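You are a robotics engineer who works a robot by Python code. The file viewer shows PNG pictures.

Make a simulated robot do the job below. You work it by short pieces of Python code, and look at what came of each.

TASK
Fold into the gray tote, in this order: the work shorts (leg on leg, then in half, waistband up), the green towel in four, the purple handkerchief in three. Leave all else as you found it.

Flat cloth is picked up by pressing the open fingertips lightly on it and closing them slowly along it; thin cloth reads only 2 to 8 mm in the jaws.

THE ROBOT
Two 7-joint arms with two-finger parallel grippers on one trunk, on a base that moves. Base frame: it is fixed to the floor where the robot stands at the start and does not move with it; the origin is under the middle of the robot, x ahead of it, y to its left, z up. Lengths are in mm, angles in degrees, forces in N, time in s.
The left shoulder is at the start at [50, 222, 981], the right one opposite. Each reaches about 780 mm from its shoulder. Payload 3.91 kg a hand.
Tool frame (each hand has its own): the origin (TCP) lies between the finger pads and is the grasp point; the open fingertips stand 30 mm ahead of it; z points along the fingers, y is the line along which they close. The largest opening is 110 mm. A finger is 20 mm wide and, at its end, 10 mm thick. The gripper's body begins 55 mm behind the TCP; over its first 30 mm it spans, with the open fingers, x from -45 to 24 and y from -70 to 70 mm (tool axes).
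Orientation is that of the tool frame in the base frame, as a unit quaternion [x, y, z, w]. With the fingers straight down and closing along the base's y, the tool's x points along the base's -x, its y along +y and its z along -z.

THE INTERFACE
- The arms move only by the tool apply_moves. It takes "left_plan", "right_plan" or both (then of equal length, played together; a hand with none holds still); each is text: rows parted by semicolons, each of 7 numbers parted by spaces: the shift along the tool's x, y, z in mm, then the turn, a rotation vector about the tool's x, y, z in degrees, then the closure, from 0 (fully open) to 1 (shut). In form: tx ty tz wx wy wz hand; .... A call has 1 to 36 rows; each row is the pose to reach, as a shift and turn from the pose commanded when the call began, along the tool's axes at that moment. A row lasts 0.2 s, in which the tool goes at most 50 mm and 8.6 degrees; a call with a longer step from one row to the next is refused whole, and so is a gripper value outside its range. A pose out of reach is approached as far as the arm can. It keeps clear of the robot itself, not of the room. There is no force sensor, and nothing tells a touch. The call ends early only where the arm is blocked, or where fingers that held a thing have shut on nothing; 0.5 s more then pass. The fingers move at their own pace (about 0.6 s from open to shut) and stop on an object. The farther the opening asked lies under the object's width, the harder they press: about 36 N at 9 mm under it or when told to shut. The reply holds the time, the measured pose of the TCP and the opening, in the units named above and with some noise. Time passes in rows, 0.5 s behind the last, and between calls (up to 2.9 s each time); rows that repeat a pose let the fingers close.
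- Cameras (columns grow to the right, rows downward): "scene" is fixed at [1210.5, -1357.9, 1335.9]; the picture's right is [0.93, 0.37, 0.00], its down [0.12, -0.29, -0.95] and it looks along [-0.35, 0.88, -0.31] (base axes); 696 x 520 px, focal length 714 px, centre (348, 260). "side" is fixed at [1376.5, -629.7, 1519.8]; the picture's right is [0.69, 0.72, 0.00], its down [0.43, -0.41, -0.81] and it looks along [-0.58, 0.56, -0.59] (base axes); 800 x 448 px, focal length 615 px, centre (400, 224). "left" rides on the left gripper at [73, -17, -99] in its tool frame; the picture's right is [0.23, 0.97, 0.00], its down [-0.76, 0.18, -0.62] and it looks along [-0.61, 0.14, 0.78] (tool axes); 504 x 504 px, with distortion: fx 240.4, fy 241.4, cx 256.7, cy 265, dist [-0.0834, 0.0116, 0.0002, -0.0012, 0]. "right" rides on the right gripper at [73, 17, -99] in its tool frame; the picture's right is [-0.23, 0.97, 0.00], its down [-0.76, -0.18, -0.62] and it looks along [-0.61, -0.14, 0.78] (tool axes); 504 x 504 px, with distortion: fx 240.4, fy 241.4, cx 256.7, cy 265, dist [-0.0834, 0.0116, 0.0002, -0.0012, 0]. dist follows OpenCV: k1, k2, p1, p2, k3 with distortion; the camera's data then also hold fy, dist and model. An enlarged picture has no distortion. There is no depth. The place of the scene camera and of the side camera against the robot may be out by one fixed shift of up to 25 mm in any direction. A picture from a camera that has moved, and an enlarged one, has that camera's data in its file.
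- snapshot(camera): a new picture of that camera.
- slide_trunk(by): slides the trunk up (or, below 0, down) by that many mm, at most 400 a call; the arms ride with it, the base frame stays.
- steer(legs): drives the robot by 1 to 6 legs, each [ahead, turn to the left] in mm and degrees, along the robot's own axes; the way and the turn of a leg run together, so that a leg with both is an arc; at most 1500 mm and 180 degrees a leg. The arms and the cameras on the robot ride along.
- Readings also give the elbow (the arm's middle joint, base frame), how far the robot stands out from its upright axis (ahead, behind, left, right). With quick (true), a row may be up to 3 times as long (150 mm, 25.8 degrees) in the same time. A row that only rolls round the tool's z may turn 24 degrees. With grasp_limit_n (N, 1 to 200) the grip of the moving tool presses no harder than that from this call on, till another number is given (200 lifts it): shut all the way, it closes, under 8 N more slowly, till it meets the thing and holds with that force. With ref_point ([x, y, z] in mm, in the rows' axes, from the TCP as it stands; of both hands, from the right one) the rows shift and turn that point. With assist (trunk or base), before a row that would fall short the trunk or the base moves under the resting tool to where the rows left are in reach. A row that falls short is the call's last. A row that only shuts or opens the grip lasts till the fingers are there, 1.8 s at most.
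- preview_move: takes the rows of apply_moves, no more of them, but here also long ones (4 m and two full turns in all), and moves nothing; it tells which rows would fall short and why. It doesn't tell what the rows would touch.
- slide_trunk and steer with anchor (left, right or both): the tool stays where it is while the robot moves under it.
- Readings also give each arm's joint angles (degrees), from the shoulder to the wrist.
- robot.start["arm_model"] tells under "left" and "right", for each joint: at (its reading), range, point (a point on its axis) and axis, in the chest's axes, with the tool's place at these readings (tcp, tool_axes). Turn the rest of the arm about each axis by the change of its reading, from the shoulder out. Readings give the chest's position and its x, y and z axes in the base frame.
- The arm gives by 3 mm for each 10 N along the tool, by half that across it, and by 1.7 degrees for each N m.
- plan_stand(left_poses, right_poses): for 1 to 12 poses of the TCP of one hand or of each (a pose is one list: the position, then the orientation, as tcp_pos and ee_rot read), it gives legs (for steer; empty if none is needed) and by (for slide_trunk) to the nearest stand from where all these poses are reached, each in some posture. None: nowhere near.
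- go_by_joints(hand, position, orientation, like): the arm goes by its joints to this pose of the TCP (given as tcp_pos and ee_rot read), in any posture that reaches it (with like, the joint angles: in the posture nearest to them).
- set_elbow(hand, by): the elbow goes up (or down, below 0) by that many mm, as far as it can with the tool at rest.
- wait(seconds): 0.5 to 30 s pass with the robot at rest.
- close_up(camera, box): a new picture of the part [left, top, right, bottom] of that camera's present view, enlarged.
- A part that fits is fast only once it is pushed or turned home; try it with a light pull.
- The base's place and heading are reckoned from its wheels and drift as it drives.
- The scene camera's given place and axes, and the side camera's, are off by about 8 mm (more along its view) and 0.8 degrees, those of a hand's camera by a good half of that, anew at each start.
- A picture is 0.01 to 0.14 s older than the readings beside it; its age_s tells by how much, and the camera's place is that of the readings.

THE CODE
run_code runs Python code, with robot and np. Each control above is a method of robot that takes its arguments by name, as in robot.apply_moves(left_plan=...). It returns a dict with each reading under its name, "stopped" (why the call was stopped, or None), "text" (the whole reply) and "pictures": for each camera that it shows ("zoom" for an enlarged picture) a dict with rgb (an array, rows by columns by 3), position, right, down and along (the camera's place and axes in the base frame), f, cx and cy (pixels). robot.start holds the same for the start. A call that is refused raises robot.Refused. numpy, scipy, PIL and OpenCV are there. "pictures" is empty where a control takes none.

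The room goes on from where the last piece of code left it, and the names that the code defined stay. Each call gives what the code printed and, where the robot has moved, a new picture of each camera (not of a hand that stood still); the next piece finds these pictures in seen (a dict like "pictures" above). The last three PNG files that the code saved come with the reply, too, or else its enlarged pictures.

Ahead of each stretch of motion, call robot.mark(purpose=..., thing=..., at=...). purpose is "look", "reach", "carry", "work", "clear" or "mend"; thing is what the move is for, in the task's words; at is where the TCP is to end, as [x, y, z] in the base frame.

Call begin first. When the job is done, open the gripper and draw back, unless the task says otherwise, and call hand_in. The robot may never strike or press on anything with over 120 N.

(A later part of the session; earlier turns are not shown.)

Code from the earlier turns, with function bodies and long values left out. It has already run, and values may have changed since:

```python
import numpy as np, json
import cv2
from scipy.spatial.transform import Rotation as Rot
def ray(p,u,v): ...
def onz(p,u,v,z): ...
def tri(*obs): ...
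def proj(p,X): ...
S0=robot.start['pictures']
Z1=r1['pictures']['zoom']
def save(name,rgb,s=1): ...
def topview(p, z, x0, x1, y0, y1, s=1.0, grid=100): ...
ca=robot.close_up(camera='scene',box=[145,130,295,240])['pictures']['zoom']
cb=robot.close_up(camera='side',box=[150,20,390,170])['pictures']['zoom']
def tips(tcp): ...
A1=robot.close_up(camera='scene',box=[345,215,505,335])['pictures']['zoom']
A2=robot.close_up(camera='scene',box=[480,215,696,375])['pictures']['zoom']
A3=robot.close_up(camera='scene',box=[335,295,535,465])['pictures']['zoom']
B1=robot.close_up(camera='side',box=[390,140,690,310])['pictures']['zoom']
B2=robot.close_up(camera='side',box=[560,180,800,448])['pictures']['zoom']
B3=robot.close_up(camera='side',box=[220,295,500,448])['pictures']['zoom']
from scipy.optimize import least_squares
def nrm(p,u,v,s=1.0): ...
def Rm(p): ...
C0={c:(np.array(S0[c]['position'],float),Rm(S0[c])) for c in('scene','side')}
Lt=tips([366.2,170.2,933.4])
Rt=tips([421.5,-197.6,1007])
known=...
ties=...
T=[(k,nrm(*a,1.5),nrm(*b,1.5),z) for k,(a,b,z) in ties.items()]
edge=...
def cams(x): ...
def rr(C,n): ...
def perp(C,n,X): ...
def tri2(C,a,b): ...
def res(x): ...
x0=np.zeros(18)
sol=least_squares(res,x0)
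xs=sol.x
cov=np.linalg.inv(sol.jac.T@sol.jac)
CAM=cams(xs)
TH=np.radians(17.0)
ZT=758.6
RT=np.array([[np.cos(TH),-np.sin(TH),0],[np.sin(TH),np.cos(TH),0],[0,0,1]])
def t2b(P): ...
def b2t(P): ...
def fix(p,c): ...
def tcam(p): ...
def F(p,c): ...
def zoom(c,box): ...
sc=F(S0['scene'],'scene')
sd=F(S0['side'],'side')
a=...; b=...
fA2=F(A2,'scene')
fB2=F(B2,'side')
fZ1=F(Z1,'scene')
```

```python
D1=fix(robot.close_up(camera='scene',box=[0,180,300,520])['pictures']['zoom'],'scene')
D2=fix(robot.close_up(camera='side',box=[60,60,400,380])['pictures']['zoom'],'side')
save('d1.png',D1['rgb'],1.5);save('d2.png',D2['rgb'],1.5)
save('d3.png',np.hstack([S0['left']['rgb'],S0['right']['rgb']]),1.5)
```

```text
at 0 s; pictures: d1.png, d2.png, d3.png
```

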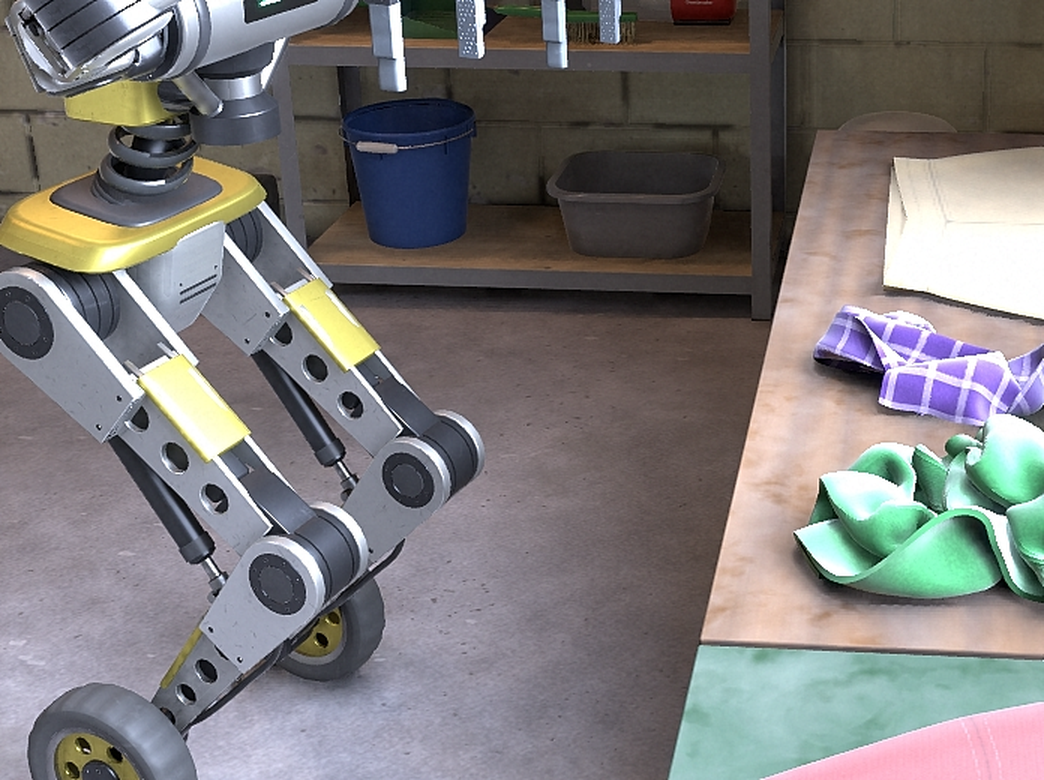

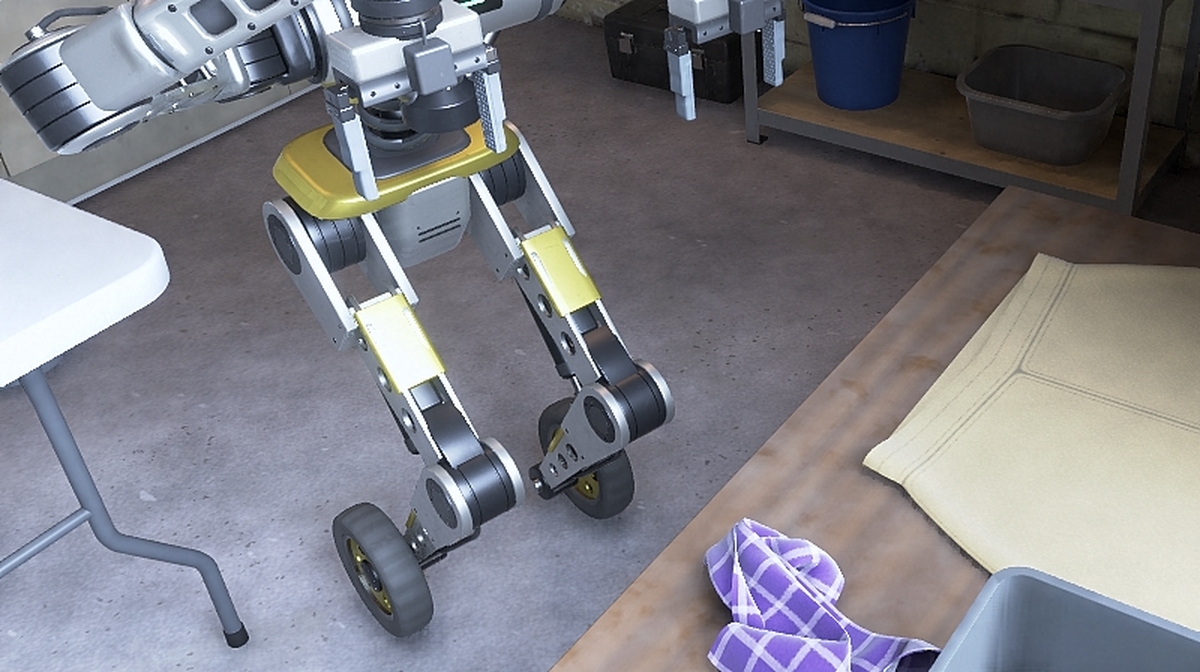

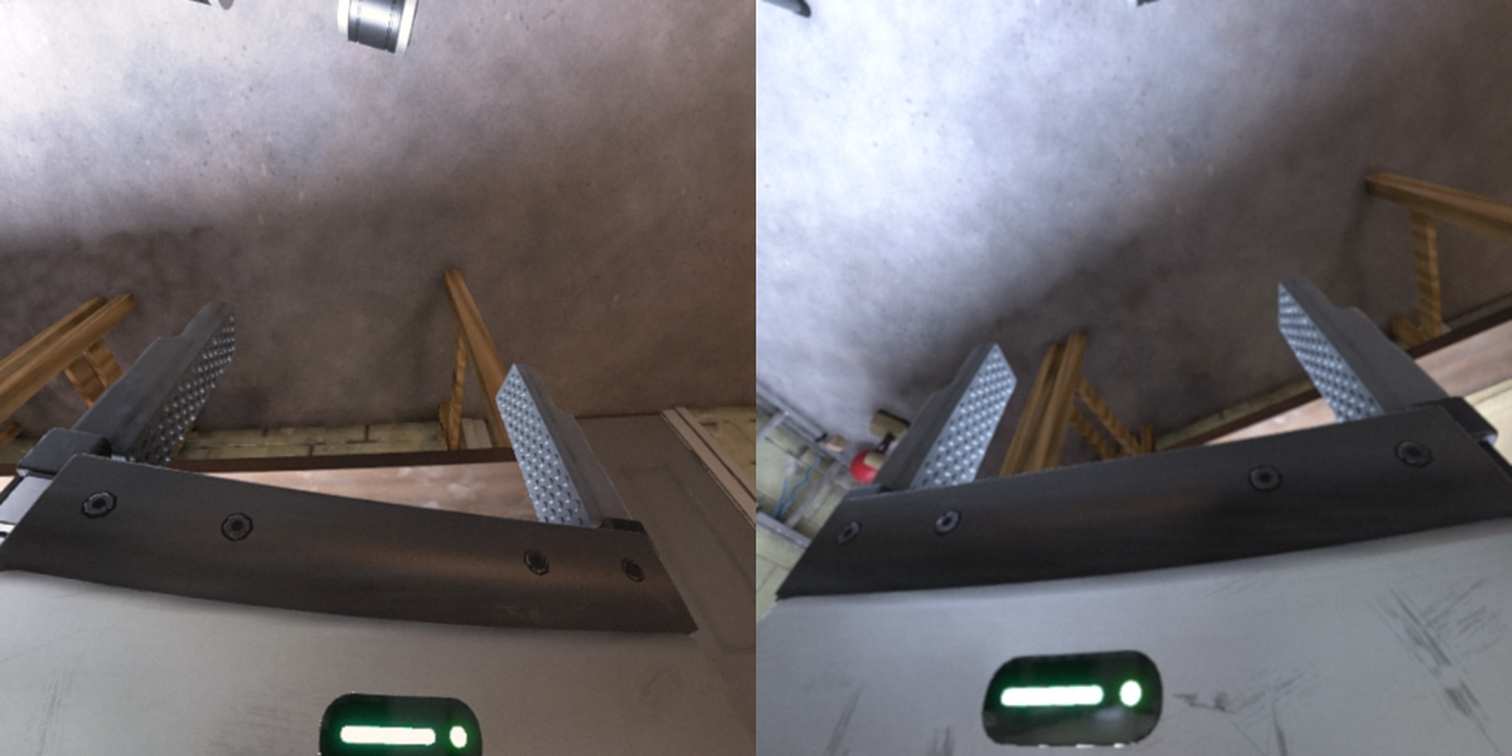

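```python
def q(p,u,v,s=1.5): return (p,(u+.5)/s-.5,(v+.5)/s-.5)
print('R knee outer centre',tri(q(D1,277,582),q(D2,441,503)))
print('L knee inner centre',tri(q(D1,408,479),q(D2,601,420)))
print('R hip outer centre',tri(q(D1,22,321),q(D2,283,243)))
print('hip plate front right',tri(q(D1,103,268),q(D2,335,218)))
print('hip plate front left',tri(q(D1,266,195),q(D2,519,147)))
print('puck bottom',tri(q(D1,236,135),q(D2,443,115)))
print('yellow R pad low corner',tri(q(D1,207,461),q(D2,404,392)))
print('yellow R pad up corner',tri(q(D1,137,379),q(D2,356,316)))
print('R wheel hub',tri(q(D1,100,775),q(D2,368,574)))
L0=S0['left'];R0=S0['right']
for nm,a,b in[('left trestle foot',(452,270),(1368-756,183)),('right trestle foot',(130,295),(1083-756,333)),('next trestle',(98,297),(1055-756,343))]:
    print(nm,b2t(onz(*q(L0,*a),0)).round(),b2t(onz(*q(R0,*b),0)).round())
print('table edge top/bottom',[b2t(onz(*q(L0,u,v),ZT)).round() for u,v in[(250,471),(490,462)]],[b2t(onz(*q(R0,u-756,v),ZT)).round() for u,v in[(1207,445),(1340,392),(1512,322)]])
for u,v in[(250,458),(490,449)]:
    o,d=ray(*q(L0,u,v));o=b2t(o);d=b2t(d);print('under edge',(o+d*(637-o[0])/d[0]).round())
print('white table corner',b2t(onz(*q(D2,168,262),740)).round(),b2t(onz(*q(D2,236,640),0)).round())
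print('bin',b2t(onz(fix(S0['side'],'side'),600,178,0)).round(),'shelf leg',b2t(onz(*q(D1,760,320),0)).round(),b2t(onz(*q(D2,755,142),0)).round())
```

```text
R knee outer centre (array([ 165.7, -164.2,  399.1]), [1.4, 1.4])
L knee inner centre (array([163.2,  76.9, 395.4]), [2.1, 2.1])
R hip outer centre (array([-124.1, -170.5,  649.9]), [0.4, 0.4])
hip plate front right (array([ -47.9, -126.2,  702.7]), [2.1, 2.1])
hip plate front left (array([-50.2, 136.1, 702.1]), [0.3, 0.3])
puck bottom (array([ 31.9,   1.1, 823.1]), [0.6, 0.6])
yellow R pad low corner (array([  71.3, -140.4,  508.5]), [1.9, 1.9])
yellow R pad up corner (array([   1.4, -149.6,  593.9]), [2.7, 2.7])
R wheel hub (array([ -77.4, -203.3,  118.1]), [1.9, 1.9])
left trestle foot [690. 230.   0.] [700. 213.   0.]
right trestle foot [ 690. -756.    0.] [ 696. -747.    0.]
next trestle [ 686. -866.    0.] [ 678. -856.    0.]
table edge top/bottom [array([ 642., -119.,  759.]), array([644., 160., 759.])] [array([ 637., -377.,  759.]), array([ 636., -194.,  759.]), array([637.,  11., 759.])]
under edge [ 637. -122.  742.]
under edge [637. 162. 745.]
white table corner [-110. -308.  740.] [-309. -299.   -0.]
bin [ 737. 1573.    0.] shelf leg [ 451. 1453.   -0.] [-501. 1450.    0.]
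at 0 s; pictures: none, as the robot has not moved
```

```python
AM=robot.start['arm_model']
def rod(a,t):
    K=np.array([[0,-a[2],a[1]],[a[2],0,-a[0]],[-a[1],a[0],0]]);return np.eye(3)+np.sin(t)*K+(1-np.cos(t))*K@K
MOD={h:dict(at=np.array(AM[h]['at']),rng=np.array(AM[h]['range']),pt=np.array(AM[h]['point']),ax=np.array([np.array(a)/np.linalg.norm(a) for a in AM[h]['axis']]),tcp=np.array(AM[h]['tcp']),R=np.array(AM[h]['tool_axes']).T) for h in AM if h in('left','right')}
def fk(h,qq):
    m=MOD[h];R_=np.eye(3);t=np.zeros(3);pts=[];axs=[]
    for i in range(7):
        pts.append(R_@m['pt'][i]+t);axs.append(R_@m['ax'][i])
        Ri=rod(m['ax'][i],np.radians(qq[i]-m['at'][i]));ti=m['pt'][i]-Ri@m['pt'][i]
        t=R_@ti+t;R_=R_@Ri
    return R_@m['tcp']+t,R_@m['R'],np.array(pts),np.array(axs)
def ik(h,p,R_,q0,it=60,mar=2):
    m=MOD[h];qq=np.array(q0,float);lo=m['rng'][:,0]+mar;hi=m['rng'][:,1]-mar
    for k in range(it):
        P,Rr,pts,axs=fk(h,qq)
        e=np.r_[p-P,200*Rot.from_matrix(R_@Rr.T).as_rotvec()]
        if np.linalg.norm(e)<0.3:break
        J=np.vstack([np.cross(axs,P-pts).T,200*axs.T])
        free=np.ones(7,bool)
        for _ in range(3):
            Jf=J*free;dq=Jf.T@np.linalg.solve(Jf@Jf.T+400*np.eye(6),e)
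            bad=((qq<=lo+1e-6)&(dq<0))|((qq>=hi-1e-6)&(dq>0))
            if not bad.any():break
            free&=~bad
        dq=np.degrees(dq);dq*=min(1,15/max(1e-9,np.abs(dq).max()))
        qq=np.clip(qq+dq,lo,hi)
    return qq,np.linalg.norm(e)
def Rz(a): return Rot.from_euler('z',a,degrees=True).as_matrix()
RD=np.diag([-1.,1,-1])
def ori(yaw=0,pitch=0,roll=0):
    # yaw about vertical; pitch>0: fingers point ahead (along yawed x); roll>0: fingers point to the left
    return Rz(yaw)@Rot.from_euler('y',-pitch,degrees=True).as_matrix()@Rot.from_euler('x',roll,degrees=True).as_matrix()@RD
print(ori(0,30,0)[:,2],ori(0,0,30)[:,2])
def segd(a,b,c,d):
    s=np.linspace(0,1,12)[:,None];A=a+(b-a)*s;B=c+(d-c)*s
    return np.linalg.norm(A[:,None]-B[None],axis=2).min()
def caps(h,qq):
    P,R_,pts,_=fk(h,qq)
    return [(pts[1],pts[3],58),(pts[3],pts[5],48),(pts[5],P-100*R_[:,2],45),(P-85*R_[:,2]-50*R_[:,1],P-85*R_[:,2]+50*R_[:,1],38),(P-55*R_[:,2],P+25*R_[:,2],22),(P+R_@[73,0,-99],P+R_@[73,0,-99],28)]
def armclear(ql,qr):
    return min(segd(a,b,c,d)-r-s for a,b,r in caps('left',ql) for c,d,s in caps('right',qr))
def chestclear(h,qq):
    return min(segd(a,b,np.array([50,-120,0.]),np.array([50,120,0.]))-r-80 for a,b,r in caps(h,qq)[1:])
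def tochest(st,p,R_):
    u,v,hd,tz=st;M=Rz(hd)
    return M.T@(np.array(p,float)-[u,v,980.8+tz]),M.T@R_
for h in('left','right'):
    P,R_,pts,_=fk(h,MOD[h]['at']);print(np.linalg.norm(pts[3]-pts[1]),np.linalg.norm(pts[5]-pts[3]),np.linalg.norm(P-pts[5]))
    for qq in([0,0,0,2,0,0,0],[90,0,0,2,0,0,0],[90,-23,-90,90,0,0,0]):
        P,R_,pts,_=fk(h,qq);print(h,qq,P.round(),pts[3].round(),pts[5].round(),R_.round(1).T.tolist())
```

```text
[ 0.5        0.        -0.8660254] [ 0.         0.5       -0.8660254]
298.3044418040067 288.6997402146389 190.0
left [0, 0, 0, 2, 0, 0, 0] [  67.  222. -776.] [  70.  222. -298.] [  60.  222. -586.] [[-1.0, 0.0, -0.0], [0.0, 1.0, 0.0], [0.0, 0.0, -1.0]]
left [90, 0, 0, 2, 0, 0, 0] [826. 222.  17.] [348. 222.  20.] [636. 222.  10.] [[0.0, 0.0, -1.0], [-0.0, 1.0, 0.0], [1.0, 0.0, 0.0]]
left [90, -23, -90, 90, 0, 0, 0] [ 148. -360.    0.] [316.  88.  -0.] [ 222. -185.   -0.] [[0.9, -0.4, -0.0], [0.0, 0.0, 1.0], [-0.4, -0.9, 0.0]]
298.26057399529026 288.692777879877 190.00013157890183
right [0, 0, 0, 2, 0, 0, 0] [  67. -222. -776.] [  70. -222. -298.] [  60. -222. -586.] [[-1.0, -0.0, -0.0], [-0.0, 1.0, 0.0], [0.0, 0.0, -1.0]]
right [90, 0, 0, 2, 0, 0, 0] [ 826. -222.   17.] [ 348. -222.   20.] [ 636. -222.   10.] [[0.0, -0.0, -1.0], [-0.0, 1.0, -0.0], [1.0, 0.0, 0.0]]
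right [90, -23, -90, 90, 0, 0, 0] [148. 360.   0.] [316. -88.  -0.] [222. 185.  -0.] [[0.9, 0.4, 0.0], [0.0, -0.0, -1.0], [-0.4, 0.9, -0.0]]
at 0 s; pictures: none, as the robot has not moved
```

```python
import time
def sols(h,p,R_,n=6,seed=0):
    rs=np.random.RandomState(seed);out=[]
    seeds=[MOD[h]['at'],[90,10,-70,40,-70,80,-100],[80,-15,-90,60,0,30,-90],[60,20,-30,60,-100,70,-90],[100,0,-110,50,-50,70,-60],[70,0,-60,50,-90,60,-170]]
    for s in seeds[:n]:
        qq,e=ik(h,p,R_,s)
        if e<1: out.append(qq)
    return out
def shoulder(st,h):
    u,v,hd,tz=st;return np.array([u,v,980.8+tz])+Rz(hd)@[50,222.2*(1 if h=='left' else -1),0]
def mintilt(st,h,tip,L=572):
    S=shoulder(st,h);d=np.array(tip)-S;yaw=np.degrees(np.arctan2(d[1],d[0]))
    for t in range(0,80,3):
        R_=ori(yaw,t);W=np.array(tip)-220*R_[:,2]
        if np.linalg.norm(W-S)<=L: return yaw,t
    return yaw,None
far0=[1180,235,762];far1=[1180,-350,775];near0=[755,120,762];near1=[755,-235,775]
for tz in(0,60):
  for hd in(15,0,-15,-30):
    for v in(-300,-220,-140,-60):
        st=(520,v,hd,tz)
        a=[mintilt(st,'left',far0)[1],mintilt(st,'left',far1)[1],mintilt(st,'right',near0)[1],mintilt(st,'right',near1)[1]]
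        print(st,a,tochest(st,near0,RD)[0][:2].round(),tochest(st,far0,RD)[0][:2].round(),tochest(st,far1,RD)[0][:2].round())
```

```text
(520, -300, 15, 0) [51, 45, 18, 0] [336. 345.] [776. 346.] [ 625. -219.]
(520, -220, 15, 0) [39, 66, 0, 0] [315. 268.] [755. 269.] [ 604. -296.]
(520, -140, 15, 0) [33, None, 0, 0] [294. 190.] [735. 191.] [ 583. -374.]
(520, -60, 15, 0) [30, None, 0, 0] [274. 113.] [714. 114.] [ 562. -451.]
(520, -300, 0, 0) [33, 27, 27, 0] [235. 420.] [660. 535.] [660. -50.]
(520, -220, 0, 0) [24, 39, 6, 0] [235. 340.] [660. 455.] [ 660. -130.]
(520, -140, 0, 0) [15, 57, 0, 0] [235. 260.] [660. 375.] [ 660. -210.]
(520, -60, 0, 0) [12, None, 0, 0] [235. 180.] [660. 295.] [ 660. -290.]
(520, -300, -15, 0) [21, 12, 36, 0] [118. 467.] [499. 688.] [650. 123.]
(520, -220, -15, 0) [12, 21, 15, 0] [139. 389.] [520. 610.] [671.  45.]
(520, -140, -15, 0) [3, 33, 0, 0] [160. 312.] [540. 533.] [692. -32.]
(520, -60, -15, 0) [0, 54, 0, 0] [180. 235.] [561. 456.] [ 713. -109.]
(520, -300, -30, 0) [15, 0, 39, 0] [ -6. 481.] [304. 793.] [597. 287.]
(520, -220, -30, 0) [3, 6, 18, 0] [ 34. 412.] [344. 724.] [637. 217.]
(520, -140, -30, 0) [0, 18, 0, 0] [ 74. 343.] [384. 655.] [677. 148.]
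(520, -60, -30, 0) [0, 33, 0, 0] [114. 273.] [424. 585.] [717.  79.]
(520, -300, 15, 60) [60, 51, 18, 0] [336. 345.] [776. 346.] [ 625. -219.]
(520, -220, 15, 60) [42, None, 0, 0] [315. 268.] [755. 269.] [ 604. -296.]
(520, -140, 15, 60) [36, None, 0, 0] [294. 190.] [735. 191.] [ 583. -374.]
(520, -60, 15, 60) [30, None, 0, 0] [274. 113.] [714. 114.] [ 562. -451.]
(520, -300, 0, 60) [36, 30, 30, 0] [235. 420.] [660. 535.] [660. -50.]
(520, -220, 0, 60) [24, 42, 9, 0] [235. 340.] [660. 455.] [ 660. -130.]
(520, -140, 0, 60) [18, None, 0, 0] [235. 260.] [660. 375.] [ 660. -210.]
(520, -60, 0, 60) [15, None, 0, 0] [235. 180.] [660. 295.] [ 660. -290.]
(520, -300, -15, 60) [24, 12, 36, 0] [118. 467.] [499. 688.] [650. 123.]
(520, -220, -15, 60) [12, 21, 15, 0] [139. 389.] [520. 610.] [671.  45.]
(520, -140, -15, 60) [6, 36, 0, 0] [160. 312.] [540. 533.] [692. -32.]
(520, -60, -15, 60) [0, 60, 0, 0] [180. 235.] [561. 456.] [ 713. -109.]
(520, -300, -30, 60) [18, 0, 42, 0] [ -6. 481.] [304. 793.] [597. 287.]
(520, -220, -30, 60) [6, 6, 18, 0] [ 34. 412.] [344. 724.] [637. 217.]
(520, -140, -30, 60) [0, 18, 0, 0] [ 74. 343.] [384. 655.] [677. 148.]
(520, -60, -30, 60) [0, 33, 0, 0] [114. 273.] [424. 585.] [717.  79.]
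at 0 s; pictures: none, as the robot has not moved
```

```python
def tcp_of(tip,R_): return np.array(tip,float)-30*R_[:,2]
def pair(st,tl,Rl,tr,Rr):
    a=sols('left',*tochest(st,tcp_of(tl,Rl),Rl),n=4);b=sols('right',*tochest(st,tcp_of(tr,Rr),Rr),n=4)
    if not a or not b: return (len(a),len(b))
    c=[min(armclear(x,y),chestclear('right',y)+0) for x in a for y in b]
    return round(max(c)),round(min(c))
far0=[1160,228,762];far1=[1160,-320,778];near0=[765,112,762];near1=[765,-205,778]
t0=time.time()
for st in[(530,-200,0,60),(530,-140,0,60),(530,-140,0,140),(520,-100,-10,60),(520,-60,-15,60),(500,-60,-20,60),(530,-200,0,140)]:
    y0,t0_=mintilt(st,'left',far0,560);y1,t1=mintilt(st,'left',far1,565)
    if t1 is None: print(st,'no');continue
    print(st,'tilts',round(y0),t0_,round(y1),t1,'start',[pair(st,far0,ori(y0,t0_+3),near0,ori(0,0,r)) for r in(0,20,40)],'end',[pair(st,far1,ori(y1,t1+3),near1,ori(0,0,r)) for r in(0,15)])
print(time.time()-t0)
```

```text
(530, -200, 0, 60) tilts 20 18 -31 33 start [(4, 0), (4, 0), (90, 33)] end [(62, 59), (64, 54)]
(530, -140, 0, 60) tilts 14 12 -35 45 start [(4, 0), (54, 28), (88, 59)] end [(62, 60), (4, 0)]
(530, -140, 0, 140) tilts 14 18 -35 63 start [(4, 0), (95, 66), (138, 100)] end [(0, 4), (0, 4)]
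(520, -100, -10, 60) tilts 12 3 -38 42 start [(4, 0), (58, 39), (82, 70)] end [(84, 84), (91, 91)]
(520, -60, -15, 60) tilts 9 0 -41 45 start [(4, 0), (53, 53), (82, 82)] end [(96, 96), (105, 105)]
(500, -60, -20, 60) tilts 10 0 -40 42 start [(4, 0), (4, 0), (90, 82)] end [(116, 113), (128, 128)]
(530, -200, 0, 140) tilts 20 21 -31 39 start [(4, 0), (4, 0), (130, 72)] end [(87, 70), (98, 87)]
1.927924633026123
at 0 s; pictures: none, as the robot has not moved
```

```python
for tz in(0,80,160):
  for yaw,pit in[(0,0),(0,-20),(0,-35),(-25,-20),(-25,-35),(-45,-35),(25,15)]:
    row=[]
    for x in(230,280,330):
        best=None
        for y in range(400,0,-20):
            R_=ori(yaw,pit);s=sols('right',*tochest((0,0,0,tz),tcp_of([x,y,762],R_),R_),n=3)
            s=[a for a in s if chestclear('right',a)>10]
            if s: best=(y,s[0].round().astype(int).tolist());break
        row.append(best[0] if best else None)
    print(tz,yaw,pit,row,best)
```

```text
0 0 0 [160, 180, 180] (180, [94, -19, -94, 75, -85, 86, -87])
0 0 -20 [180, 180, 180] (180, [88, -21, -90, 56, -72, 94, -102])
0 0 -35 [180, 160, 140] (140, [85, -16, -90, 51, -62, 101, -110])
0 -25 -20 [220, 220, 200] (200, [89, -18, -91, 62, -71, 84, -77])
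0 -25 -35 [240, 220, 200] (200, [84, -17, -89, 53, -62, 86, -87])
0 -45 -35 [280, 260, 260] (260, [84, -20, -89, 54, -65, 73, -66])
0 25 15 [None, 200, 200] (200, [96, -19, -95, 85, -99, 81, -100])
80 0 0 [180, 180, 180] (180, [84, -19, -100, 72, -93, 81, -87])
80 0 -20 [180, 180, 160] (160, [80, -17, -96, 59, -78, 87, -104])
80 0 -35 [180, 160, 140] (140, [76, -19, -94, 45, -68, 96, -116])
80 -25 -20 [220, 220, 200] (200, [79, -19, -96, 58, -78, 79, -80])
80 -25 -35 [240, 220, 200] (200, [75, -19, -92, 47, -67, 82, -93])
80 -45 -35 [280, 260, 240] (240, [74, -17, -93, 55, -71, 68, -70])
80 25 15 [180, 200, 200] (200, [85, -20, -103, 82, -108, 76, -99])
160 0 0 [180, 180, 180] (180, [74, -21, -106, 65, -100, 75, -90])
160 0 -20 [180, 180, 160] (160, [70, -20, -100, 49, -83, 82, -111])
160 0 -35 [160, 140, 120] (120, [67, -19, -98, 38, -74, 92, -124])
160 -25 -20 [220, 200, 200] (200, [64, -21, -90, 49, -94, 79, -86])
160 -25 -35 [220, 200, 180] (180, [65, -18, -95, 41, -72, 79, -101])
160 -45 -35 [260, 260, 240] (240, [64, -21, -95, 42, -75, 66, -80])
160 25 15 [200, 200, 200] (200, [74, -21, -109, 75, -117, 70, -100])
at 0 s; pictures: none, as the robot has not moved
```

```python
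from scipy.spatial.transform import Slerp
from scipy.interpolate import PchipInterpolator
def foldpath(n=12):
    out=[]
    for s in np.linspace(0,1,n):
        a=np.pi*s
        fl=[1145,-45+273*np.cos(a),762+16*s+190*np.sin(a)]; nr=[765,-46+158*np.cos(a),762+16*s+115*np.sin(a)]
        w=(1-np.cos(a))/2
        out.append((fl,ori(5-42*w,12+28*w),nr,ori(-25+25*w,-20+20*w,15*w)))
    return out
for st in[(550,-105,0,0),(550,-105,0,50),(550,-110,-3,30)]:
    ql=MOD['left']['at'];qr=MOD['right']['at'];print(st)
    for fl,Rl,nr,Rr in foldpath(9):
        ql,el=ik('left',*tochest(st,tcp_of(fl,Rl),Rl),ql,it=150);qr,er=ik('right',*tochest(st,tcp_of(nr,Rr),Rr),qr,it=150)
        print(round(el),round(er),round(armclear(ql,qr)),round(chestclear('right',qr)),ql.round().astype(int),qr.round().astype(int))
```

```text
(550, -105, 0, 0)
0 0 28 85 [  87   45  -86   67  -98   81 -153] [ 92 -20 -94  82 -71  74 -56]
0 0 15 63 [  95   43  -84   68  -97   88 -152] [ 97 -18 -88  85 -68  78 -55]
0 0 26 38 [ 100   38  -82   70  -96   93 -149] [101 -12 -84  93 -67  81 -53]
0 0 60 21 [ 104   29  -80   71  -95   93 -146] [104  -2 -80 105 -66  83 -53]
0 0 84 13 [ 105   18  -79   69  -97   88 -144] [105   9 -77 118 -66  84 -55]
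0 0 110 0 [ 104    6  -80   65 -101   80 -144] [103  22 -75 131 -67  85 -59]
0 0 130 -11 [  99   -5  -82   58 -105   71 -146] [ 99  35 -74 142 -71  84 -66]
0 26 102 13 [  93  -13  -86   50 -110   61 -148] [ 87  41 -72 142 -75  89 -78]
0 37 86 38 [  85  -17  -90   45 -114   52 -148] [ 74  44 -71 142 -86  91 -85]
(550, -105, 0, 50)
0 0 57 109 [  82   44  -87   66  -99   75 -153] [ 85 -21 -98  80 -77  72 -57]
0 0 38 78 [  90   44  -85   70  -98   83 -151] [ 90 -18 -93  85 -74  75 -55]
0 0 38 42 [  96   40  -84   74  -97   87 -147] [ 95 -12 -89  95 -73  78 -53]
0 0 63 16 [  99   32  -82   76  -98   88 -143] [ 98  -2 -85 108 -73  79 -52]
0 0 96 5 [ 100   20  -82   75 -100   84 -141] [100   9 -83 122 -73  80 -54]
0 0 122 -3 [  99    8  -83   70 -104   76 -141] [ 99  22 -82 135 -76  80 -58]
0 11 133 6 [  94   -4  -85   61 -109   67 -143] [ 93  34 -82 142 -81  81 -68]
0 31 105 38 [  88  -13  -88   51 -114   56 -146] [ 81  42 -80 142 -87  85 -81]
0 34 91 70 [  80  -18  -92   41 -117   48 -148] [ 68  47 -80 142 -98  84 -88]
(550, -110, -3, 30)
0 12 47 92 [  84   51  -87   70  -99   77 -152] [ 79 -21 -90  81 -84  79 -57]
0 4 23 68 [  92   50  -85   73  -97   85 -150] [ 91 -21 -90  83 -73  78 -57]
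0 0 22 36 [  98   45  -83   77  -97   90 -147] [ 96 -16 -86  91 -71  81 -55]
0 0 51 10 [ 101   36  -81   79  -97   91 -143] [ 99  -6 -82 104 -71  83 -54]
0 0 85 3 [ 102   25  -81   77  -99   87 -140] [100   5 -79 117 -71  84 -56]
0 0 115 -4 [ 100   13  -82   73 -103   79 -140] [ 99  18 -78 131 -74  84 -60]
0 0 140 -4 [  96    2  -84   66 -109   69 -141] [ 95  31 -79 141 -78  82 -68]
0 21 122 24 [  90   -7  -88   58 -114   59 -142] [ 85  39 -79 142 -84  85 -79]
0 26 109 54 [  82  -11  -92   51 -119   51 -143] [ 74  43 -80 142 -94  85 -86]
at 0 s; pictures: none, as the robot has not moved
```

```python
def foldpath(n=12):
    out=[]
    for s in np.linspace(0,1,n):
        a=np.pi*s
        fl=[1145,-45+273*np.cos(a),762+16*s+190*np.sin(a)]; nr=[768,-46+158*np.cos(a),762+16*s+115*np.sin(a)]
        w=(1-np.cos(a))/2
        out.append((fl,ori(5-42*w,12+28*w),nr,ori(-25+25*w,-20-5*w,0)))
    return out
for st in[(545,-105,0,50),(540,-100,0,40)]:
    ql=MOD['left']['at'];qr=MOD['right']['at'];print(st)
    for fl,Rl,nr,Rr in foldpath(9):
        ql,el=ik('left',*tochest(st,tcp_of(fl,Rl),Rl),ql,it=150);qr,er=ik('right',*tochest(st,tcp_of(nr,Rr),Rr),qr,it=150)
        print(round(el),round(er),round(armclear(ql,qr)),round(chestclear('right',qr)),ql.round().astype(int),qr.round().astype(int))

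# ---------- helpers (all poses in the table frame; 'tip' = point between the fingertips) ----------
DR=dict(t=np.zeros(3),a=0.0)   # true = Rz(a)*told + t  (table frame)
def told2true(p,R_=None):
    M=Rz(DR['a']);P=M@b2t(p)+DR['t']
    return P if R_ is None else (P,M@RT.T@R_)
def true2told(p,R_):
    M=Rz(DR['a']);return t2b(M.T@(np.array(p,float)-DR['t'])),RT@M.T@R_
CMD={};LAST={'r':robot.start}
def meas(h,r=None):
    r=r or LAST['r'];P,R_=told2true(r[h+'_tcp_pos'],Rot.from_quat(r[h+'_ee_rot']).as_matrix());return P+30*R_[:,2],R_
def sync(h,gap=None):
    P,R_=meas(h);CMD[h]=[P,R_,gap if gap is not None else CMD[h][2]]
sync('left',110);sync('right',110)
def stand(r=None):
    r=r or LAST['r'];x,y,hd=r['robot x, y, heading'];P=told2true([x,y,0])
    return (round(P[0],1),round(P[1],1),round(hd-17+DR['a'],2),round(r['chest position'][2]-980.8,1))
def hcam(p):
    q_=dict(p);M=Rz(DR['a'])@RT.T;q_['position']=told2true(p['position'])
    for k in('right','down','along'): q_[k]=M@np.array(p[k])
    return q_
def show(r=None):
    r=r or LAST['r'];print('t',r['t'],'stopped',r['stopped'],'stand',stand(r))
    for h in('left','right'):
        P,R_=meas(h,r);print(' ',h,'tip',P.round(1),'dev',(P-CMD[h][0]).round(1),'ang',round(np.degrees(Rot.from_matrix(R_@CMD[h][1].T).magnitude()),1),'gap',r[h+'_finger_gap'],'q',np.round(r[h+'_joint angles']).astype(int).tolist(),'elbow',told2true(r[h+'_elbow']).round())
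def dense(h,wps,smooth=True):
    # wps: list of (n_rows, tip|None, R|None, gap|None)
    P=[CMD[h][0]];Rs=[CMD[h][1]];G=[CMD[h][2]];T_=[0]
    for n,p,R_,g in wps:
        P.append(P[-1] if p is None else np.array(p,float));Rs.append(Rs[-1] if R_ is None else R_);G.append(G[-1] if g is None else g);T_.append(T_[-1]+n)
    ts=np.arange(1,T_[-1]+1)
    Pp=PchipInterpolator(T_,np.array(P))(ts) if(smooth and len(T_)>2) else np.stack([np.interp(ts,T_,np.array(P)[:,i]) for i in range(3)],1)
    Rr=Slerp(T_,Rot.from_matrix(np.array(Rs)))(ts).as_matrix();Gg=np.interp(ts,T_,G)
    return [[a,b,c] for a,b,c in zip(Pp,Rr,Gg)]
def rows(h,seq,base=None):
    P0,R0_,_=base or CMD[h];T0=P0-30*R0_[:,2];out=[];pv=(T0,R0_);mx=[0,0]
    for p,R_,g in seq:
        Tt=p-30*R_[:,2];d=R0_.T@(Tt-T0);w=np.degrees(Rot.from_matrix(R0_.T@R_).as_rotvec())
        mx=[max(mx[0],np.linalg.norm(Tt-pv[0])),max(mx[1],np.degrees(Rot.from_matrix(pv[1].T@R_).magnitude()))];pv=(Tt,R_)
        out.append(' '.join('%.2f'%x for x in(*d,*w))+' %.4f'%min(1,max(0,1-g/110)))
    return '; '.join(out),mx
def prep(L,R,smooth=True,raw=False):
    S={h:(w if raw else dense(h,w,smooth)) for h,w in(('left',L),('right',R)) if w}
    n=max(len(s) for s in S.values())
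    for s in S.values(): s+= [s[-1]]*(n-len(s))
    return S,n
def pv(L=None,R=None,smooth=True,raw=False):
    S,n=prep(L,R,smooth,raw);kw={}
    idx=list(range(n)) if n<=36 else sorted(set(np.linspace(0,n-1,36).round().astype(int)))
    for h,s in S.items():
        print(h,'max step',np.round(rows(h,s)[1],1),'rows',n);kw[h+'_plan']=rows(h,[s[i] for i in idx])[0]
    r=robot.preview_move(**kw);print(r['text']);return r
def mv(L=None,R=None,smooth=True,raw=False,quiet=False,**kw):
    S,n=prep(L,R,smooth,raw)
    for h,s in S.items():
        mx=rows(h,s)[1]
        if not kw.get('quick'): assert mx[0]<=50 and mx[1]<=8.6,(h,mx)
    for i in range(0,n,36):
        a={h+'_plan':rows(h,s[i:i+36])[0] for h,s in S.items()}
        r=robot.apply_moves(**a,**kw);LAST['r']=r
        for h,s in S.items(): CMD[h]=list(s[i:i+36][-1])
        if r['stopped']:
            print('STOPPED',r['text']);break
    if not quiet: show(r)
    return r
def mark(purpose,thing,tip=None,R_=None):
    if tip is None: at=LAST['r']['right_tcp_pos']
    else:
        R_=RD if R_ is None else R_;at=true2told(tcp_of(tip,R_),R_)[0].round(1).tolist()
    robot.mark(purpose=purpose,thing=thing,at=list(at))
def base(legs=None,by=None,**kw):
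    r=robot.steer(legs=legs,**kw) if legs is not None else robot.slide_trunk(by=by,**kw)
    LAST['r']=r;sync('left');sync('right');show(r);return r
def snap(c):
    p=robot.snapshot(camera=c)['pictures'][c];return F(p,c) if c in CAM else hcam(p)
def zoom(c,box):
    p=robot.close_up(camera=c,box=box)['pictures']['zoom'];return F(p,c) if c in CAM else hcam(p)
show()
```

```text
(545, -105, 0, 50)
0 0 58 114 [  82   43  -87   64  -99   75 -153] [ 85 -20 -98  79 -77  73 -59]
0 0 41 86 [  90   43  -85   68  -98   82 -152] [ 89 -18 -92  83 -74  76 -57]
0 0 46 59 [  96   39  -84   72  -97   87 -148] [ 93 -12 -88  91 -70  80 -58]
0 0 72 46 [  99   31  -82   75  -98   88 -144] [ 94  -3 -84 100 -66  84 -60]
0 0 95 48 [ 100   20  -82   73 -100   84 -142] [ 94   8 -82 109 -63  87 -64]
0 0 73 50 [  99    7  -83   68 -104   76 -142] [ 91  19 -81 118 -62  90 -71]
0 0 53 54 [  94   -4  -85   59 -109   66 -144] [ 88  28 -83 124 -64  92 -79]
0 0 37 65 [  88  -14  -88   48 -113   56 -147] [ 84  35 -86 127 -69  92 -86]
0 0 27 85 [  80  -19  -92   38 -116   47 -150] [ 79  37 -90 127 -76  90 -91]
(540, -100, 0, 40)
0 0 54 110 [  83   42  -87   63  -99   76 -154] [ 86 -19 -97  80 -76  73 -59]
0 0 40 84 [  91   42  -85   66  -98   84 -152] [ 90 -17 -92  84 -72  77 -58]
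0 0 47 60 [  97   37  -83   70  -97   88 -149] [ 94 -10 -87  91 -69  81 -58]
0 0 75 50 [ 100   29  -82   72  -97   88 -145] [ 95  -2 -83 100 -65  85 -61]
0 0 93 53 [ 101   18  -81   70  -99   84 -143] [ 95   9 -81 109 -62  88 -65]
0 0 71 55 [ 100    6  -82   65 -103   77 -144] [ 92  19 -80 117 -61  91 -72]
0 0 50 57 [  95   -6  -84   56 -108   67 -146] [ 89  29 -81 123 -62  94 -80]
0 0 34 66 [  89  -16  -87   44 -112   56 -150] [ 84  36 -84 127 -68  94 -87]
1 0 24 84 [  80  -21  -90   35 -115   47 -153] [ 79  38 -88 127 -75  92 -91]
t 0.0 stopped None stand (np.float64(1.1), np.float64(0.3), -17.0, 0.0)
  left tip [400.   55.7 903.4] dev [0. 0. 0.] ang 0.0 gap 109.9 q [105, 47, -78, 114, -71, 106, -108] elbow [ 373.  330. 1040.]
  right tip [ 345.3 -312.2  977. ] dev [0. 0. 0.] ang 0.0 gap 109.9 q [111, 42, -77, 93, -71, 115, -122] elbow [ 138. -467. 1069.]
at 0 s; pictures: none, as the robot has not moved
```

```python
mark('reach','work shorts',[945,65,953])
base(by=50)
r=base(legs=[[160,0],[396,17]])
print(r['text'])
```

```text
t 1.2 stopped None stand (np.float64(1.1), np.float64(0.3), -17.0, 49.9)
  left tip [400.3  55.8 952.5] dev [0. 0. 0.] ang 0.0 gap 109.9 q [105, 47, -79, 114, -71, 106, -109] elbow [ 373.  331. 1090.]
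  right tip [ 345.3 -312.3 1026.3] dev [0. 0. 0.] ang 0.0 gap 109.9 q [111, 42, -77, 94, -71, 115, -122] elbow [ 138. -467. 1118.]
t 9.2 stopped stopped in leg 2: the robot was blocked (the scanner: something stands in the base's way); the commanded pose is now the measured one stand (np.float64(539.1), np.float64(-105.7), -1.3, 49.9)
  left tip [909.6  55.6 953.6] dev [0. 0. 0.] ang 0.0 gap 109.9 q [105, 47, -78, 114, -71, 106, -108] elbow [ 809.  312. 1090.]
  right tip [ 958.  -312.6 1027.3] dev [0. 0. 0.] ang 0.0 gap 109.9 q [111, 42, -77, 93, -71, 115, -122] elbow [ 801. -518. 1119.]
t: 9.2
left_tcp_pos: [853.6, 319.1, 983.6]
left_ee_rot: [-0.14, 0.99, 0.0, 0.0]
left_finger_gap: 109.9
left_joint angles: [104.7, 46.6, -78.5, 114.4, -71.1, 105.6, -108.5]
left_elbow: [682.0, 535.0, 1090.0]
right_tcp_pos: [1007.5, -18.9, 1057.3]
right_ee_rot: [-0.138, 0.99, 0.0, 0.0]
right_finger_gap: 109.9
right_joint angles: [110.9, 41.7, -77.0, 93.4, -71.1, 115.2, -122.2]
right_elbow: [917.0, -261.0, 1119.0]
trunk travel left (down, up): [-273.0, 210.0]
robot x, y, heading: [546.5, 56.5, 15.7]
stands out: [470.0, 290.0, 490.0, 470.0]
chest position: [547.9, 55.0, 1030.7]
chest axes: [[0.9615, 0.2747, 0.0], [-0.2747, 0.9615, 0.0], [0.0, 0.0, 1.0]]
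stopped in leg 2: the robot was blocked (the scanner: something stands in the base's way); the commanded pose is now the measured one
at 9 s; pictures: scene, right, left, side
```

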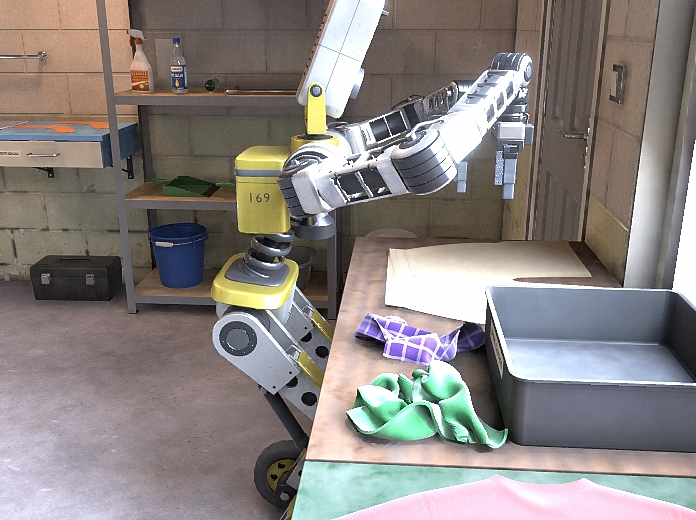

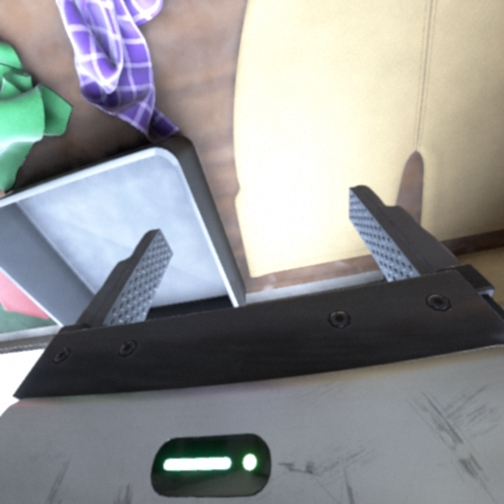

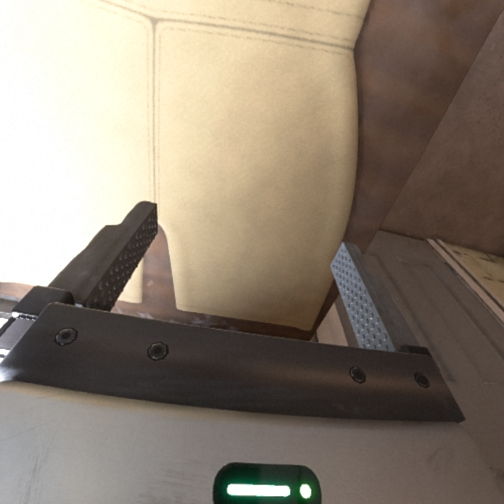

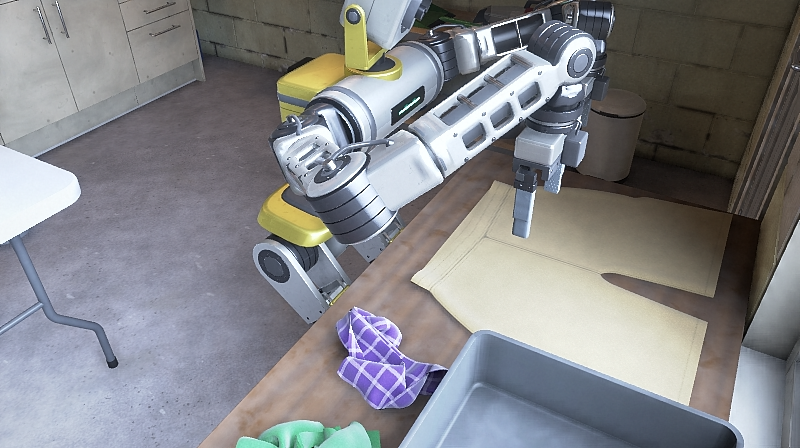

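```python
def fingers(h,r=None):
    P,R_=meas(h,r);g=(r or LAST['r'])[h+'_finger_gap'];return [P+s*(g/2+5)*R_[:,1] for s in(-1,1)]
def tipview(c,hs=('left','right'),m=30,name=None,s=1.5):
    cam=F(S0[c],c);pts=np.array([p for h in hs for p in fingers(h)]);uv=proj(cam,pts)
    b=[int(max(0,uv[:,0].min()-m)),int(max(0,uv[:,1].min()-m)),int(min(cam['rgb'].shape[1],uv[:,0].max()+m)),int(min(cam['rgb'].shape[0],uv[:,1].max()+m))]
    z=zoom(c,b);im=z['rgb'].copy()
    for p in pts:
        u,v=proj(z,p)[0];print(c,p.round(1),round((u+.5)*s-.5),round((v+.5)*s-.5));cv2.circle(im,(int(round(u)),int(round(v))),2,(255,0,0),-1)
    save(name or c+'.png',im,s);return z
E1=tipview('scene');E2=tipview('side')
HL=hcam(seen['left']);HR=hcam(seen['right'])
save('top.png',np.vstack([topview(HL,ZT+4,700,1300,-800,350,1.0),topview(HR,ZT+4,700,1300,-800,350,1.0)]))
```

```text
scene [908.7  -4.4 953.6] 321 415
scene [910.5 115.5 953.6] 291 310
scene [ 956.8 -372.6 1027.3] 763 477
scene [ 959.1 -252.7 1027.3] 690 340
side [908.7  -4.4 953.6] 644 225
side [910.5 115.5 953.6] 722 121
side [ 956.8 -372.6 1027.3] 481 556
side [ 959.1 -252.7 1027.3] 604 381
at 9 s; pictures: scene.png, side.png, top.png
```

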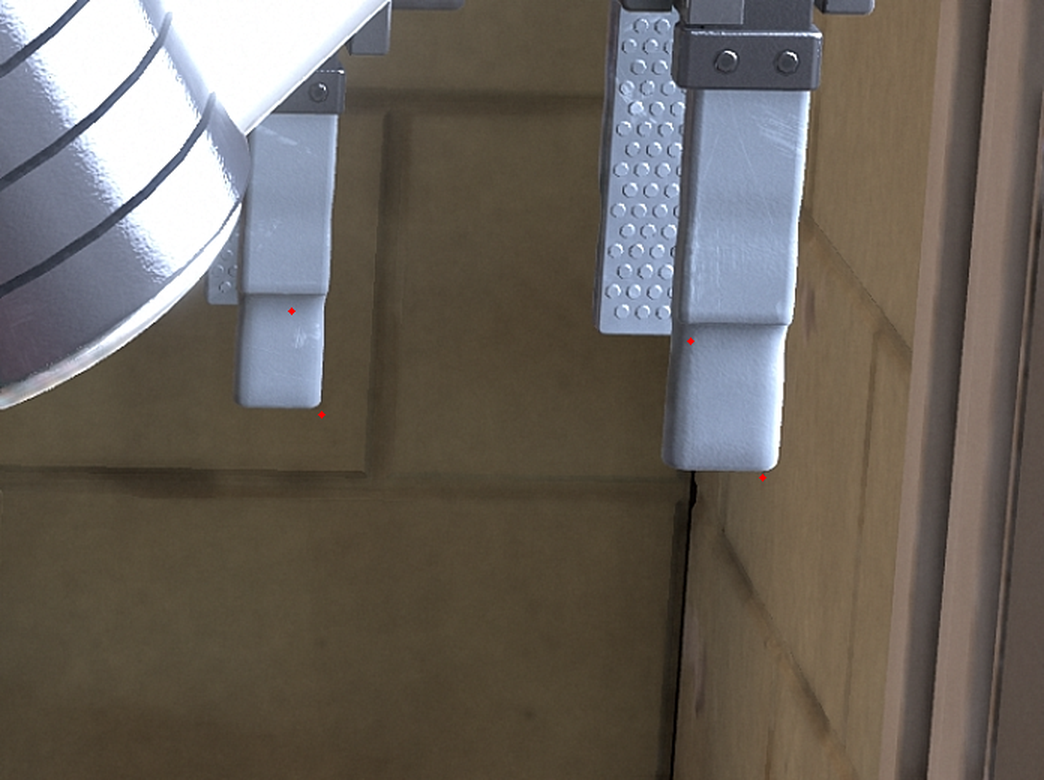

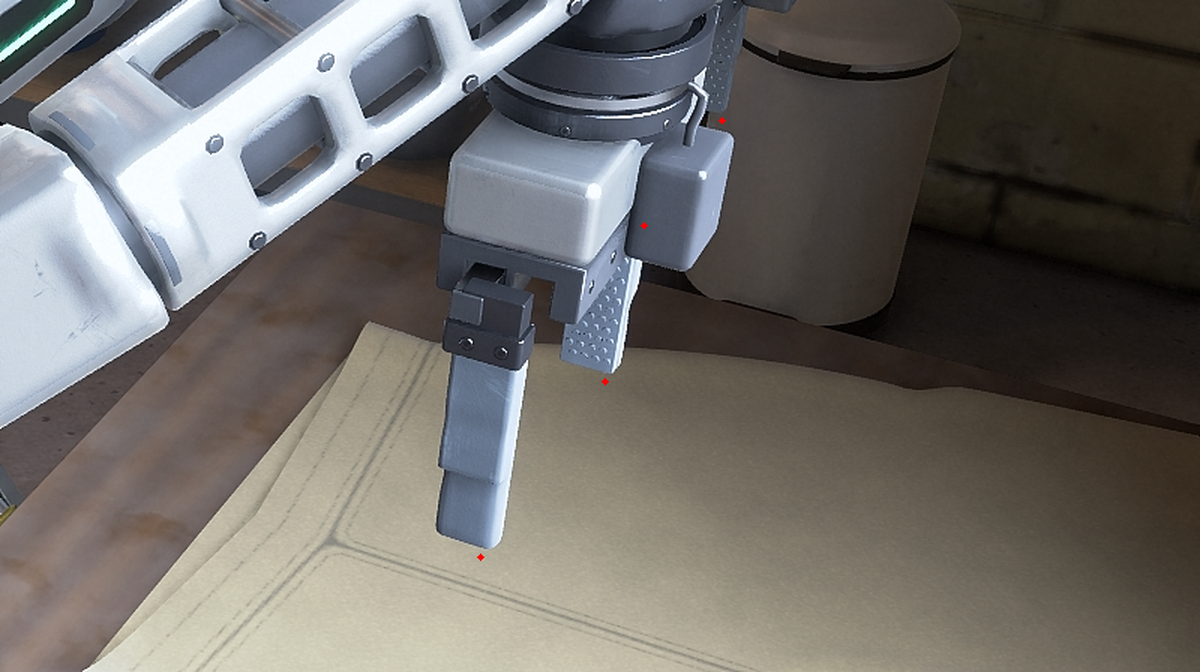

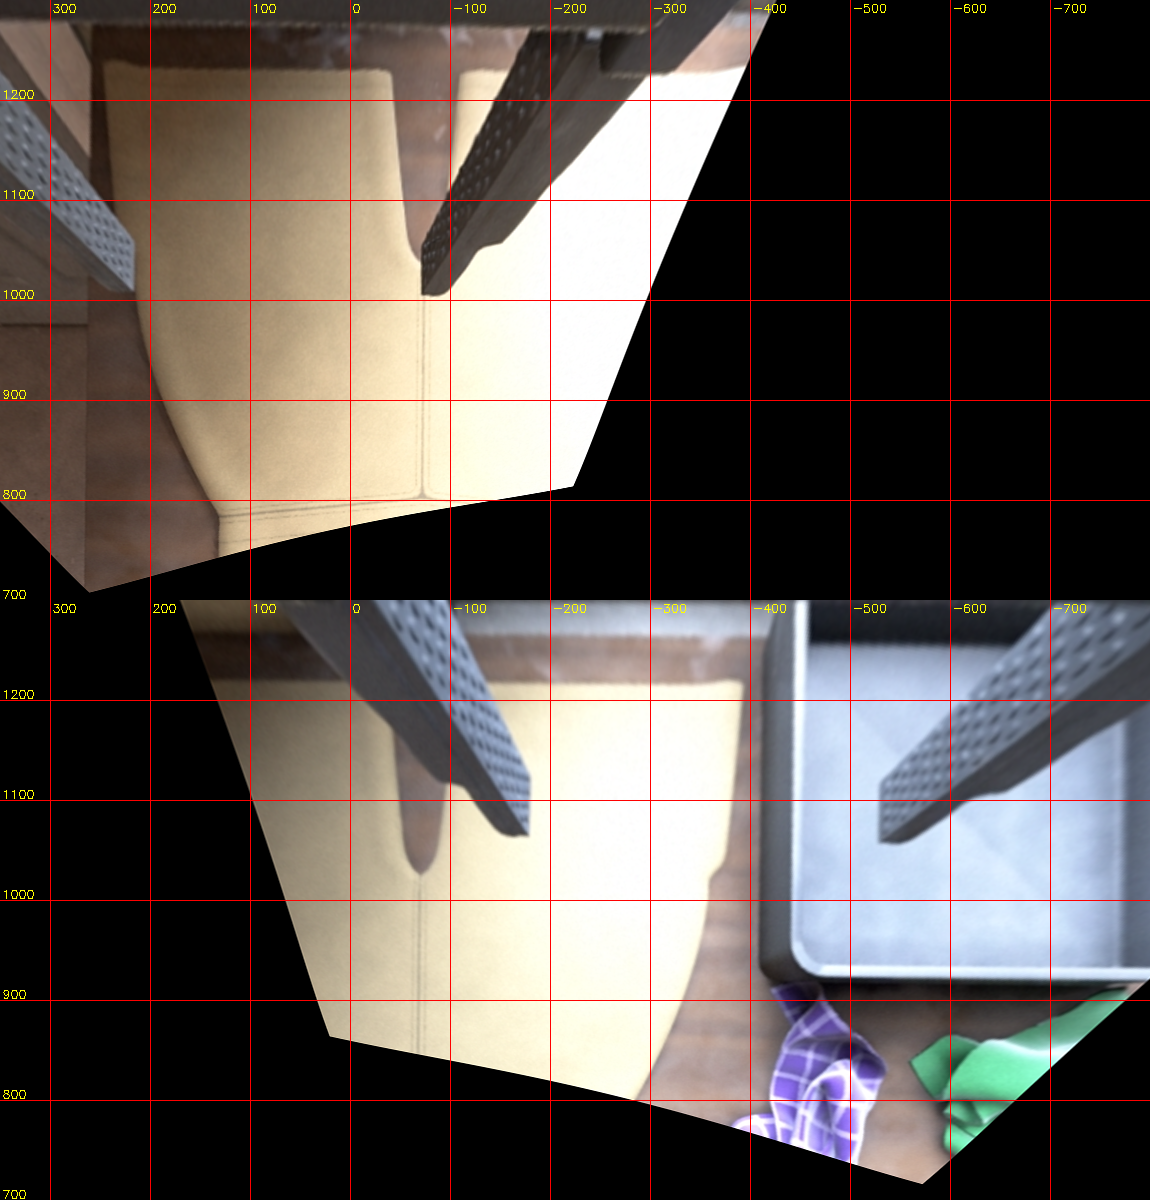

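```python
G1=robot.close_up(camera='left',box=[100,0,380,140])['pictures']['zoom']
G2=robot.close_up(camera='left',box=[120,190,340,350])['pictures']['zoom']
G3=robot.close_up(camera='right',box=[200,110,460,300])['pictures']['zoom']
save('g1.png',G1['rgb'],2);save('g2.png',G2['rgb'],2);save('g3.png',G3['rgb'],2)
print({k:v for k,v in G1.items() if k!='rgb'},G1['rgb'].shape)
print({k:v for k,v in seen['left'].items() if k!='rgb'})
R1=LAST['r']
```

```text
{'position': array([ 788.2,  282.4, 1082.1]), 'right': array([-4.890e-01,  8.723e-01, -1.000e-04]), 'down': array([0.682 , 0.3825, 0.6233]), 'along': array([ 0.5437,  0.3047, -0.782 ]), 'f': 380.2, 'cx': 281.6, 'cy': 492.1, 'age_s': 0.026} (504, 504, 3)
{'position': array([ 788.2,  282.4, 1082.1]), 'right': array([-4.890e-01,  8.723e-01, -1.000e-04]), 'down': array([0.682 , 0.3825, 0.6233]), 'along': array([ 0.5437,  0.3047, -0.782 ]), 'f': 240.4, 'cx': 256.7, 'cy': 265.0, 'fy': 241.4, 'dist': array([-0.0834,  0.0116,  0.0002, -0.0012,  0.    ]), 'model': 'radial', 'age_s': 0.026}
at 9 s; pictures: g1.png, g2.png, g3.png
```

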